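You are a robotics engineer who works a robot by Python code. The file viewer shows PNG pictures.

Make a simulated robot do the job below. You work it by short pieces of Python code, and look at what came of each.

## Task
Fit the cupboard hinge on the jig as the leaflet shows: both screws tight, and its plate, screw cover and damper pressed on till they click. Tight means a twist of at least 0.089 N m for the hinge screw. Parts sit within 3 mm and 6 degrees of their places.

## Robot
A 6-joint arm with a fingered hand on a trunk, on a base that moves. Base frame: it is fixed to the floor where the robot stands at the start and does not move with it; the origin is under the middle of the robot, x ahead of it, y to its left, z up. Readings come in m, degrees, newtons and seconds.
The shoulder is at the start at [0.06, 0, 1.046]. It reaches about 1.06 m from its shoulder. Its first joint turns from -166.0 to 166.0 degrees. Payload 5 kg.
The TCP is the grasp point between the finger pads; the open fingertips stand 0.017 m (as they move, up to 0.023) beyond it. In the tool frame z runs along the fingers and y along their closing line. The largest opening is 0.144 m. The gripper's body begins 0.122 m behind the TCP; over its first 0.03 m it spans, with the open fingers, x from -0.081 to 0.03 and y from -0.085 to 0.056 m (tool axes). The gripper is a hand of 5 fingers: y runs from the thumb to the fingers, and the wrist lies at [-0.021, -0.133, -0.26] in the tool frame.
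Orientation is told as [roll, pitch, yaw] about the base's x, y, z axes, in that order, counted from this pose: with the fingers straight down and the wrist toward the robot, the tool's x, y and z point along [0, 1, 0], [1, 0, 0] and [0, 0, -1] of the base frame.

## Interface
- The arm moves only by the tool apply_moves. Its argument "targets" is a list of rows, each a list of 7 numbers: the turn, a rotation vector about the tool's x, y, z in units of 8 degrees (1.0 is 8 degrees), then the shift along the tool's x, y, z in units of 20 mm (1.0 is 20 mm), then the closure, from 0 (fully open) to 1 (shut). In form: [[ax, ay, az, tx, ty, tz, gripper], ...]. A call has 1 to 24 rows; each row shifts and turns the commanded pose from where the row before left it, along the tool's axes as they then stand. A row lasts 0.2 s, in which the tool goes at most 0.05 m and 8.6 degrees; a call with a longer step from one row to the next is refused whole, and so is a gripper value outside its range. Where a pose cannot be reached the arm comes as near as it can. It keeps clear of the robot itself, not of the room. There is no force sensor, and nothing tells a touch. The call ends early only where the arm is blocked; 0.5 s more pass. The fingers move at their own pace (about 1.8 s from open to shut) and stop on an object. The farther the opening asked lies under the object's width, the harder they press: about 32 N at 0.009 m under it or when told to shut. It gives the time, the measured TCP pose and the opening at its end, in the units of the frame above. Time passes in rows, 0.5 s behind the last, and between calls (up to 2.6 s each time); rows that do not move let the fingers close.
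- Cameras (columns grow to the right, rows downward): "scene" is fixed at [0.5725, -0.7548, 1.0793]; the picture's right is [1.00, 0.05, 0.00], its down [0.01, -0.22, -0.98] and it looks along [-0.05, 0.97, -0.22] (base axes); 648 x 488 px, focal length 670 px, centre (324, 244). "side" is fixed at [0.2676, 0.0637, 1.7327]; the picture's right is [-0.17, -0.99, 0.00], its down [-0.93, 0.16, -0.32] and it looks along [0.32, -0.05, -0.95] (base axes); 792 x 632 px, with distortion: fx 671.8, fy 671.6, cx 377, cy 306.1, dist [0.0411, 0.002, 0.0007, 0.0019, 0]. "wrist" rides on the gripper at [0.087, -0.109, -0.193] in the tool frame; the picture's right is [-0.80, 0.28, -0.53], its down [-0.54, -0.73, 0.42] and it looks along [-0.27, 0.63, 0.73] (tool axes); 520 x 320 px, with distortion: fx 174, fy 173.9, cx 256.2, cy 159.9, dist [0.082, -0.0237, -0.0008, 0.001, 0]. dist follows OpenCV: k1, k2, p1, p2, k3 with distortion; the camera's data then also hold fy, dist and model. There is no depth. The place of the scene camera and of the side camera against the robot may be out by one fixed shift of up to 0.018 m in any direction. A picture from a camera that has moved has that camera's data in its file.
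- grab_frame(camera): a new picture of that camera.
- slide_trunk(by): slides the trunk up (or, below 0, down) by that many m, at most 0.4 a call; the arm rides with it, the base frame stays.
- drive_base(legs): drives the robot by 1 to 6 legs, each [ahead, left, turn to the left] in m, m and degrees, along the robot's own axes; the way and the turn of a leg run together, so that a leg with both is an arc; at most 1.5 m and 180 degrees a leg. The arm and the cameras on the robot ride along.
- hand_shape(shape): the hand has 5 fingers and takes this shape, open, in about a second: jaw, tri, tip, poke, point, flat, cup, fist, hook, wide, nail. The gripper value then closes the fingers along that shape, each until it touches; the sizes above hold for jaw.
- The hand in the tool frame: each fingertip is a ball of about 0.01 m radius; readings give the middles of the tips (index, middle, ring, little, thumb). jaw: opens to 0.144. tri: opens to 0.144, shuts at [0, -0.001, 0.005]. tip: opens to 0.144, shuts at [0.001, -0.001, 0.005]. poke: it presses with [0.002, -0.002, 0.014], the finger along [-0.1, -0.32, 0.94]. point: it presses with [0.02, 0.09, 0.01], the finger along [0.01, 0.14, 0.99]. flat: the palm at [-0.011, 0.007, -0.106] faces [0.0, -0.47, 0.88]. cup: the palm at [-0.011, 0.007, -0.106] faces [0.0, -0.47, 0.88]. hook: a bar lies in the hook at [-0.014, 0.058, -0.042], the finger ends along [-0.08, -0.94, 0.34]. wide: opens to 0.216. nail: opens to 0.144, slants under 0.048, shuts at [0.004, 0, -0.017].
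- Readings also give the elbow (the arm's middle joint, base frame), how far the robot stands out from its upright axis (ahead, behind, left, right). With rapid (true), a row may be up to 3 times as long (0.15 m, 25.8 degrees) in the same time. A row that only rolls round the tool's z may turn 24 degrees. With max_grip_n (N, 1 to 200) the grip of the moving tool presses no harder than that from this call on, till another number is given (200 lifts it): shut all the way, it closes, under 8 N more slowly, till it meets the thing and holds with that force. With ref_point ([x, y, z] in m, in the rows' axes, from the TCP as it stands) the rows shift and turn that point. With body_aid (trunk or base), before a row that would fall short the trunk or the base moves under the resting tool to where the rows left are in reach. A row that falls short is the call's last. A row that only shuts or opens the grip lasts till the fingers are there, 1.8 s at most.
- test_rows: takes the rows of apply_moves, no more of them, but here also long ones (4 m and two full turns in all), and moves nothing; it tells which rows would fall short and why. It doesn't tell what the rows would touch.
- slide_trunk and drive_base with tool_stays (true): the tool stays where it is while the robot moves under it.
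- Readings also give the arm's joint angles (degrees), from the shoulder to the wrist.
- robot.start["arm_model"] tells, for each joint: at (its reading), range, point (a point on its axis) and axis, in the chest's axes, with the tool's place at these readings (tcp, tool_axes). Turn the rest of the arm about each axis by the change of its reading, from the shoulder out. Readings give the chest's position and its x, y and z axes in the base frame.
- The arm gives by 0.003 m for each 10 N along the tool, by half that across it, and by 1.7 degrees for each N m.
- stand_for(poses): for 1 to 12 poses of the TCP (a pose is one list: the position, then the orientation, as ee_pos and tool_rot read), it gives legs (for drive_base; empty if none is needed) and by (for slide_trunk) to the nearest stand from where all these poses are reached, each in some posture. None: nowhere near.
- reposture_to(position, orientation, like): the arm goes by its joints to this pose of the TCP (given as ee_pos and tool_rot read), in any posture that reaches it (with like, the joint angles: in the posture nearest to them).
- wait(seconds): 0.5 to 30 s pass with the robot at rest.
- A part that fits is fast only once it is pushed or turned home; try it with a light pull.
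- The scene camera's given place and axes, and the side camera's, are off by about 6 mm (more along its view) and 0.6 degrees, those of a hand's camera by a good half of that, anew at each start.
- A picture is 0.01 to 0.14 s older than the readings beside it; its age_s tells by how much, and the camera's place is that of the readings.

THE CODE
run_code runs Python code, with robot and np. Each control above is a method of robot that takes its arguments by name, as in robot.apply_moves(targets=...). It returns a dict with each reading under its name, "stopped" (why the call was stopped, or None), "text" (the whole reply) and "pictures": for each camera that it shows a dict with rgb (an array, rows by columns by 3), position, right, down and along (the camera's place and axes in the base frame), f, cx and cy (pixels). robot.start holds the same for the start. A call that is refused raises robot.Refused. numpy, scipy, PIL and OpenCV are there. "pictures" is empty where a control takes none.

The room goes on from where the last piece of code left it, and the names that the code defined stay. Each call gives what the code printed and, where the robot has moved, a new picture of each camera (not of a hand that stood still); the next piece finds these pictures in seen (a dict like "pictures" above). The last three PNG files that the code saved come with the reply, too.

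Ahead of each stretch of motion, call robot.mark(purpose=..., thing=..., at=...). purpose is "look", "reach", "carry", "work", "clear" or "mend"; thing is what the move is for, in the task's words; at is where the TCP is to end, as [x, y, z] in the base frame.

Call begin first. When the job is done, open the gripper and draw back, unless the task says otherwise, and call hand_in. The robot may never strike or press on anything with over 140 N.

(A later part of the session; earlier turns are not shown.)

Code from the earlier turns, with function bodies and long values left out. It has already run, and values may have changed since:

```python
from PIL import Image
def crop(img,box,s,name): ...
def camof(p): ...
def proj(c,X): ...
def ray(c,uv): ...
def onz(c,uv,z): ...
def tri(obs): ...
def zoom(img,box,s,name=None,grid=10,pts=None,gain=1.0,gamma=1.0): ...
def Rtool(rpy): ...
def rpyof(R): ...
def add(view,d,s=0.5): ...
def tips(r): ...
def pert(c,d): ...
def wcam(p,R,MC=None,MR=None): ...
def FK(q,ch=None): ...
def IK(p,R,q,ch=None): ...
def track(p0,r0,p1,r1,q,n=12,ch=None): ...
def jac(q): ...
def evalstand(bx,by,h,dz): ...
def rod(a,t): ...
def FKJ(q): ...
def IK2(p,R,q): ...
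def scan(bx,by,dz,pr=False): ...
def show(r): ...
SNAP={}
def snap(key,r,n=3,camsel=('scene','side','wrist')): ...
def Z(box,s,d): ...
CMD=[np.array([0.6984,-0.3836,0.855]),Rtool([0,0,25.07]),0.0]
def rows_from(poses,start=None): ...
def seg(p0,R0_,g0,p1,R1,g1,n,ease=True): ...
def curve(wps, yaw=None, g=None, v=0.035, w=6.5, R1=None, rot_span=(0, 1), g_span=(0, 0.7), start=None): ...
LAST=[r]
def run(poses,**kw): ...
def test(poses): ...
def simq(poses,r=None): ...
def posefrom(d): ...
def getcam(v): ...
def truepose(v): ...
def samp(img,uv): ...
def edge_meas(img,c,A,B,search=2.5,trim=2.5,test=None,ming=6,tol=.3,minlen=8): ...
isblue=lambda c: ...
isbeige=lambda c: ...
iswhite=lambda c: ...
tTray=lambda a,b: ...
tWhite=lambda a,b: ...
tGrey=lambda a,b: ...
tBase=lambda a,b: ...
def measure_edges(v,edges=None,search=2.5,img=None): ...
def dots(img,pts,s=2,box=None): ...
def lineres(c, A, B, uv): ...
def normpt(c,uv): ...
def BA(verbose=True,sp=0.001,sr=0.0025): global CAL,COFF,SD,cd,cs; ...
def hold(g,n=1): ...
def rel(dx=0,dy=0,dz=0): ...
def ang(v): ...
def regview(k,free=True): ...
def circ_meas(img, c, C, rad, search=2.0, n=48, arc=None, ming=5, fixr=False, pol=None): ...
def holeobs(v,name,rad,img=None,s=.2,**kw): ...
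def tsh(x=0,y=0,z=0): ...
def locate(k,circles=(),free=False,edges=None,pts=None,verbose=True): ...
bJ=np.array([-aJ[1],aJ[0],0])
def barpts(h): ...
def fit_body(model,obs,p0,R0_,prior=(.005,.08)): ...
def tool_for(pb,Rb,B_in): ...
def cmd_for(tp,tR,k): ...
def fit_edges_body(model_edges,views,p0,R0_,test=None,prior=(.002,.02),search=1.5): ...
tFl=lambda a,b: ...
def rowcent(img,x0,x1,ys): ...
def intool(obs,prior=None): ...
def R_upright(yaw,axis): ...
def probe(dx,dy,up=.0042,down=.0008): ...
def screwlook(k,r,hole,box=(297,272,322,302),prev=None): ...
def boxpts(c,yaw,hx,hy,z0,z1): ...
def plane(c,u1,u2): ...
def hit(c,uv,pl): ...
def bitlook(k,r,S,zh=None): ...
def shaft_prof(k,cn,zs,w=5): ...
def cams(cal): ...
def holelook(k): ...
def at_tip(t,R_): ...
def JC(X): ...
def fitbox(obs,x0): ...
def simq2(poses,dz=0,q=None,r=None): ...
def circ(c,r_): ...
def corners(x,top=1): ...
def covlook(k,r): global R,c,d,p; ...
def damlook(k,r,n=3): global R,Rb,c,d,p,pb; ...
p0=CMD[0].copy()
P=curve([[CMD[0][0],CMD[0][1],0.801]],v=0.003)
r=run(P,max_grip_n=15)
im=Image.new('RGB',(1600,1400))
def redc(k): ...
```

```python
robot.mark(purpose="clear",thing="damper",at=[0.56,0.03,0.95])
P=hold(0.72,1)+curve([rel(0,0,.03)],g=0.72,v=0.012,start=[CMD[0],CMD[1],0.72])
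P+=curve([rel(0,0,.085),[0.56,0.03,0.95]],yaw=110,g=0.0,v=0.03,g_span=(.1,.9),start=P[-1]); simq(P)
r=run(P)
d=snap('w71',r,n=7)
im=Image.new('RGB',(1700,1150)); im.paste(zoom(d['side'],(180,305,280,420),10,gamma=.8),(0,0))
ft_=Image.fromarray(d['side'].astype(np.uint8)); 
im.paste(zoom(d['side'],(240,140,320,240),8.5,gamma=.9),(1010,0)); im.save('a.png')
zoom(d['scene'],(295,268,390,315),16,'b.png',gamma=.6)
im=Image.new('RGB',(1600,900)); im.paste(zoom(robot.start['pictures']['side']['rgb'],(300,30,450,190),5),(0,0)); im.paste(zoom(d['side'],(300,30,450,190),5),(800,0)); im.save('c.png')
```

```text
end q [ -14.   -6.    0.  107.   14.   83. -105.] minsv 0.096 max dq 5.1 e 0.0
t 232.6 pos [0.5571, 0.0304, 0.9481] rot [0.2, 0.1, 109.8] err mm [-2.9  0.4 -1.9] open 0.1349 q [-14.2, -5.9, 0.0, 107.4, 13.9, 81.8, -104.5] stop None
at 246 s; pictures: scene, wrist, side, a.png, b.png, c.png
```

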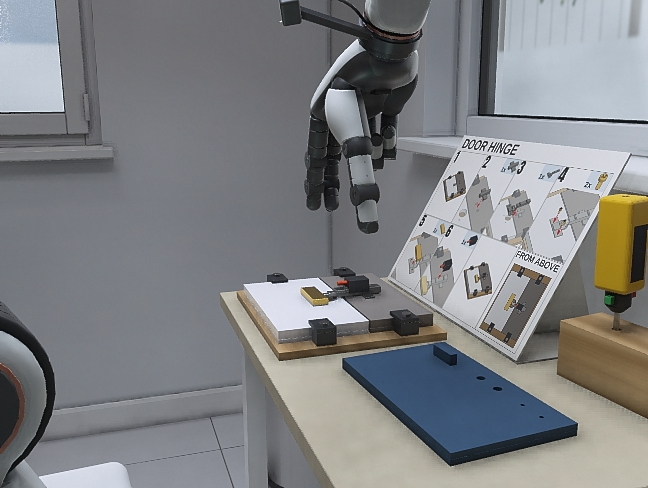

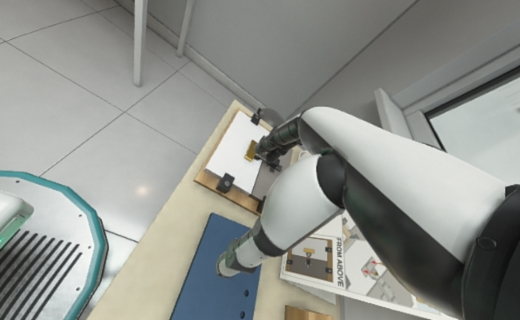

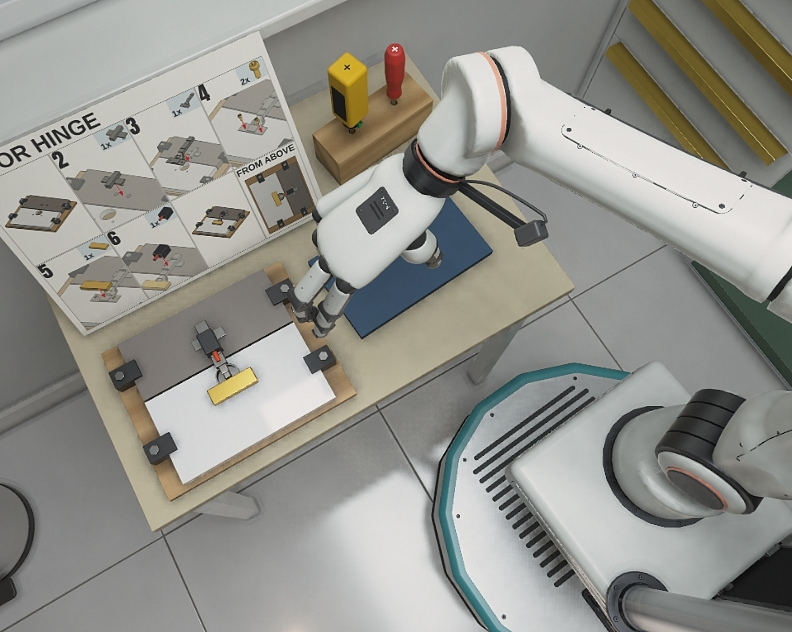

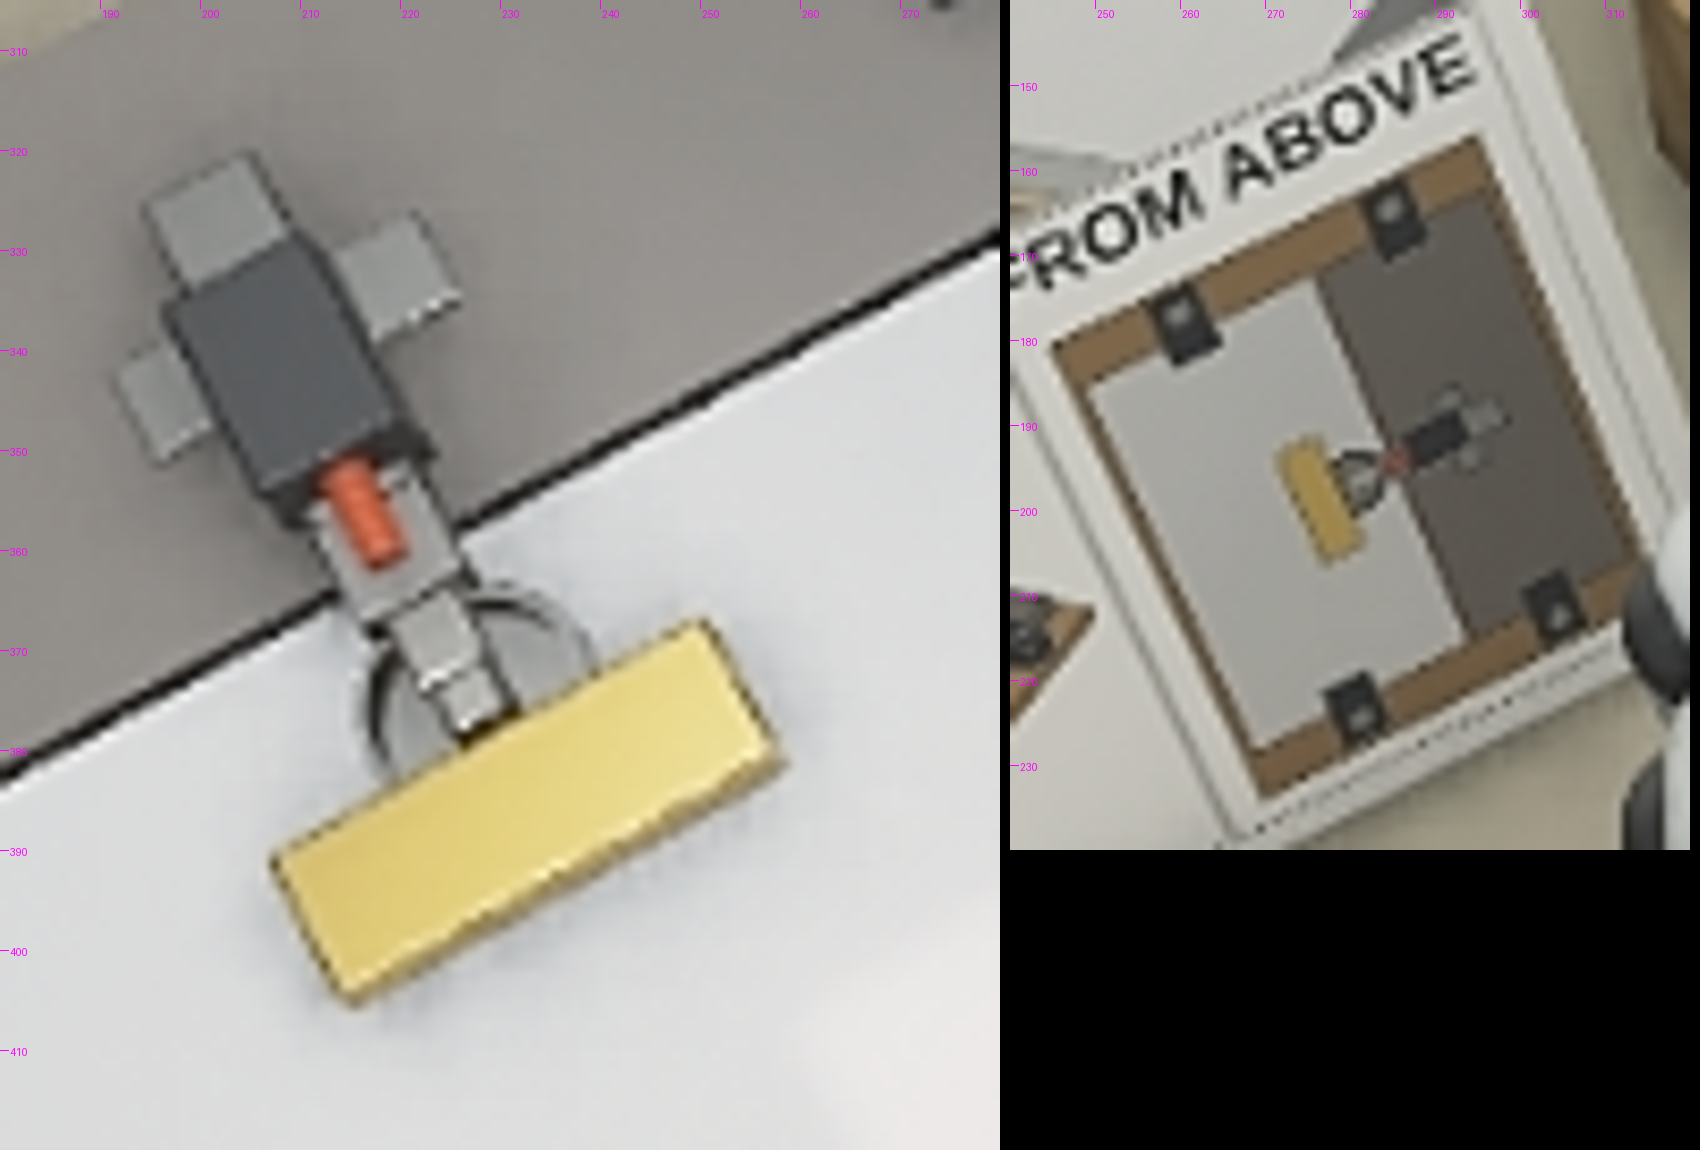

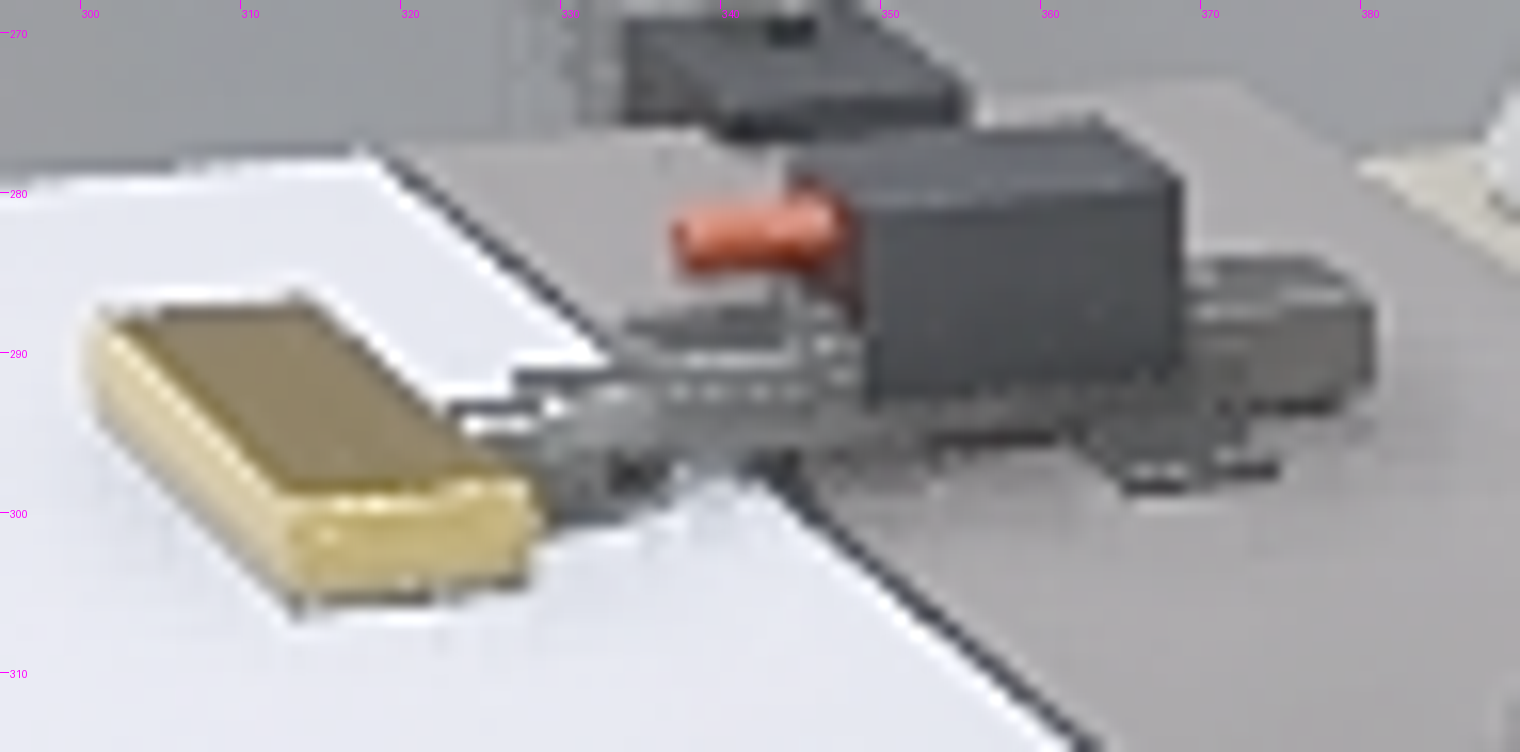

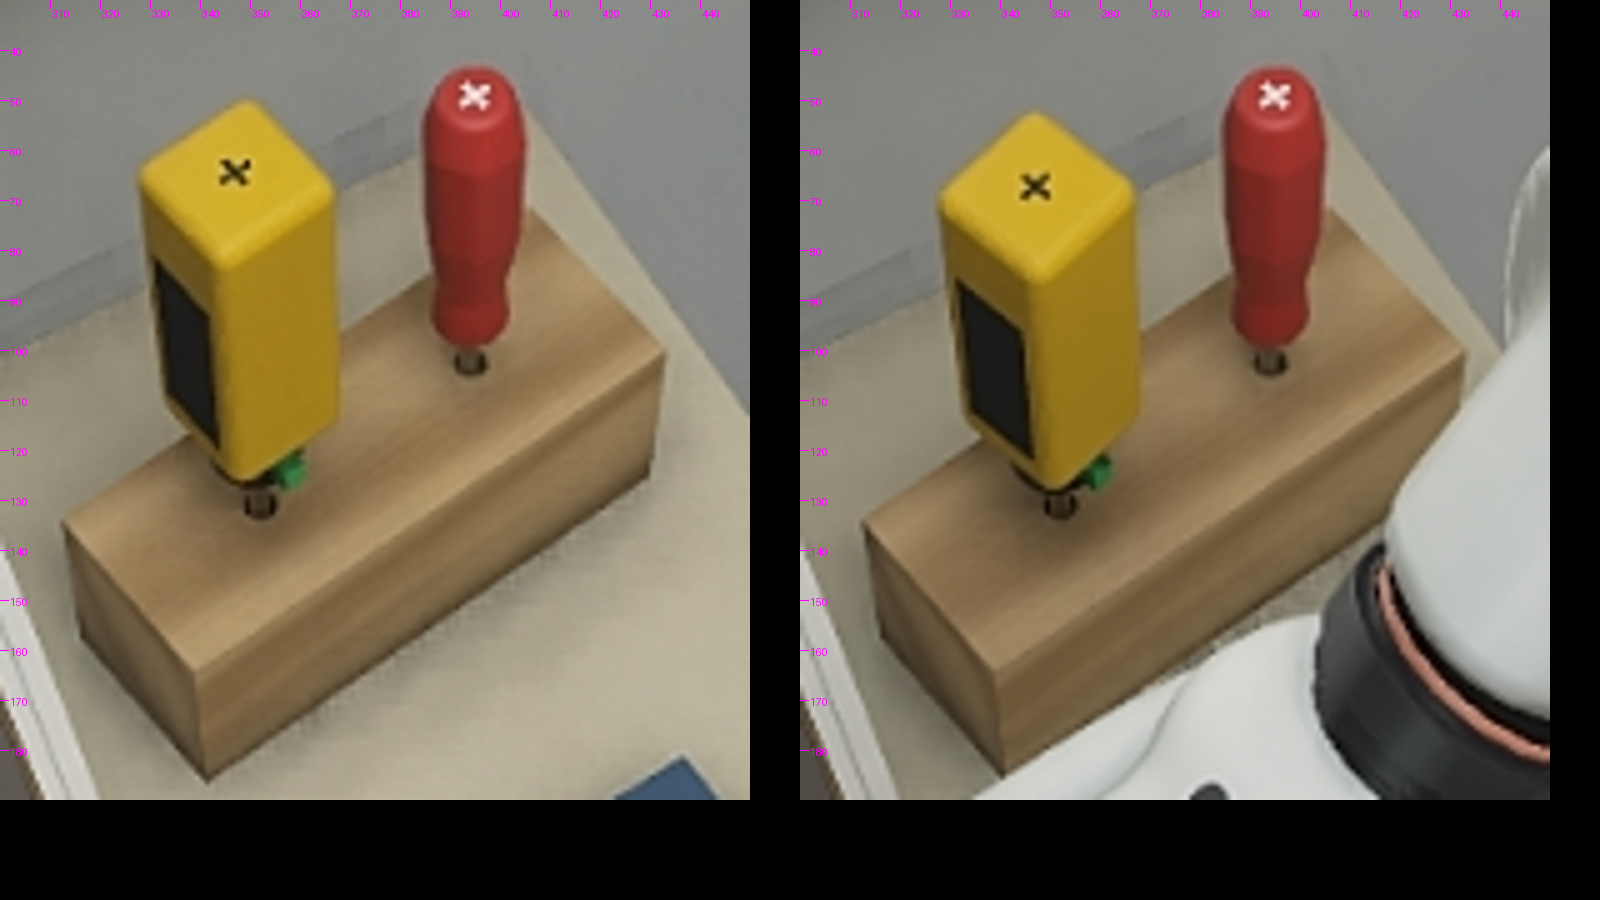

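```python
d2=snap('w72',LAST[0],n=3)
print(redc('w70'),redc('w71'),redc('w72'))
from scipy.ndimage import gaussian_filter
def nd(a,b):
    a=gaussian_filter(np.array(a,float).mean(2),1); b=gaussian_filter(np.array(b,float).mean(2),1); b*=np.median(a)/np.median(b); return np.clip(np.abs(a-b)*6,0,255).astype(np.uint8)
im=Image.new('L',(1600,1130))
im.paste(Image.fromarray(nd(d['scene'],d2['scene'])),(0,0)); im.paste(Image.fromarray(nd(robot.start['pictures']['scene']['rgb'],d2['scene'])),(800,0))
im.paste(Image.fromarray(nd(d['side'],d2['side'])),(0,495)); im.paste(Image.fromarray(nd(robot.start['pictures']['side']['rgb'],d2['side'])),(800,495)); im.save('a.png')
```

```text
(np.float64(341.68), np.float64(281.76)) (np.float64(341.72), np.float64(281.92)) (np.float64(341.73), np.float64(281.93))
at 253 s; pictures: a.png
```

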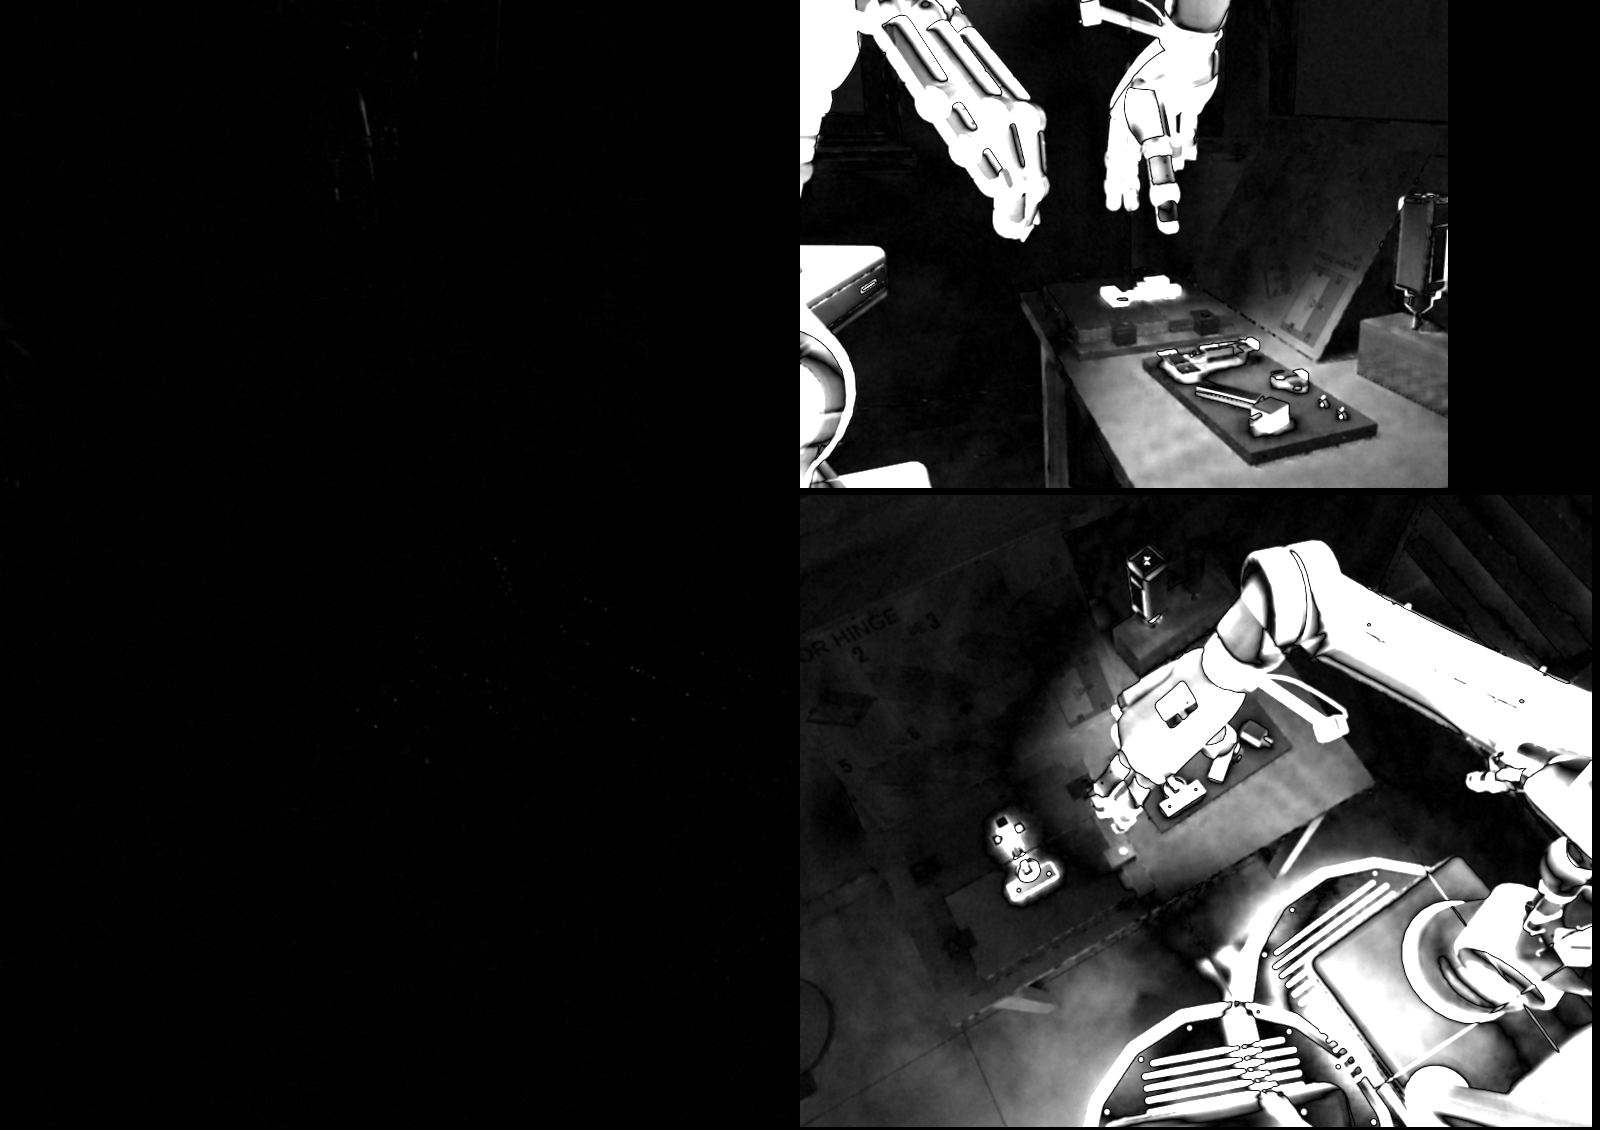

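Request:
hand_in()

```text
Handed in.
```

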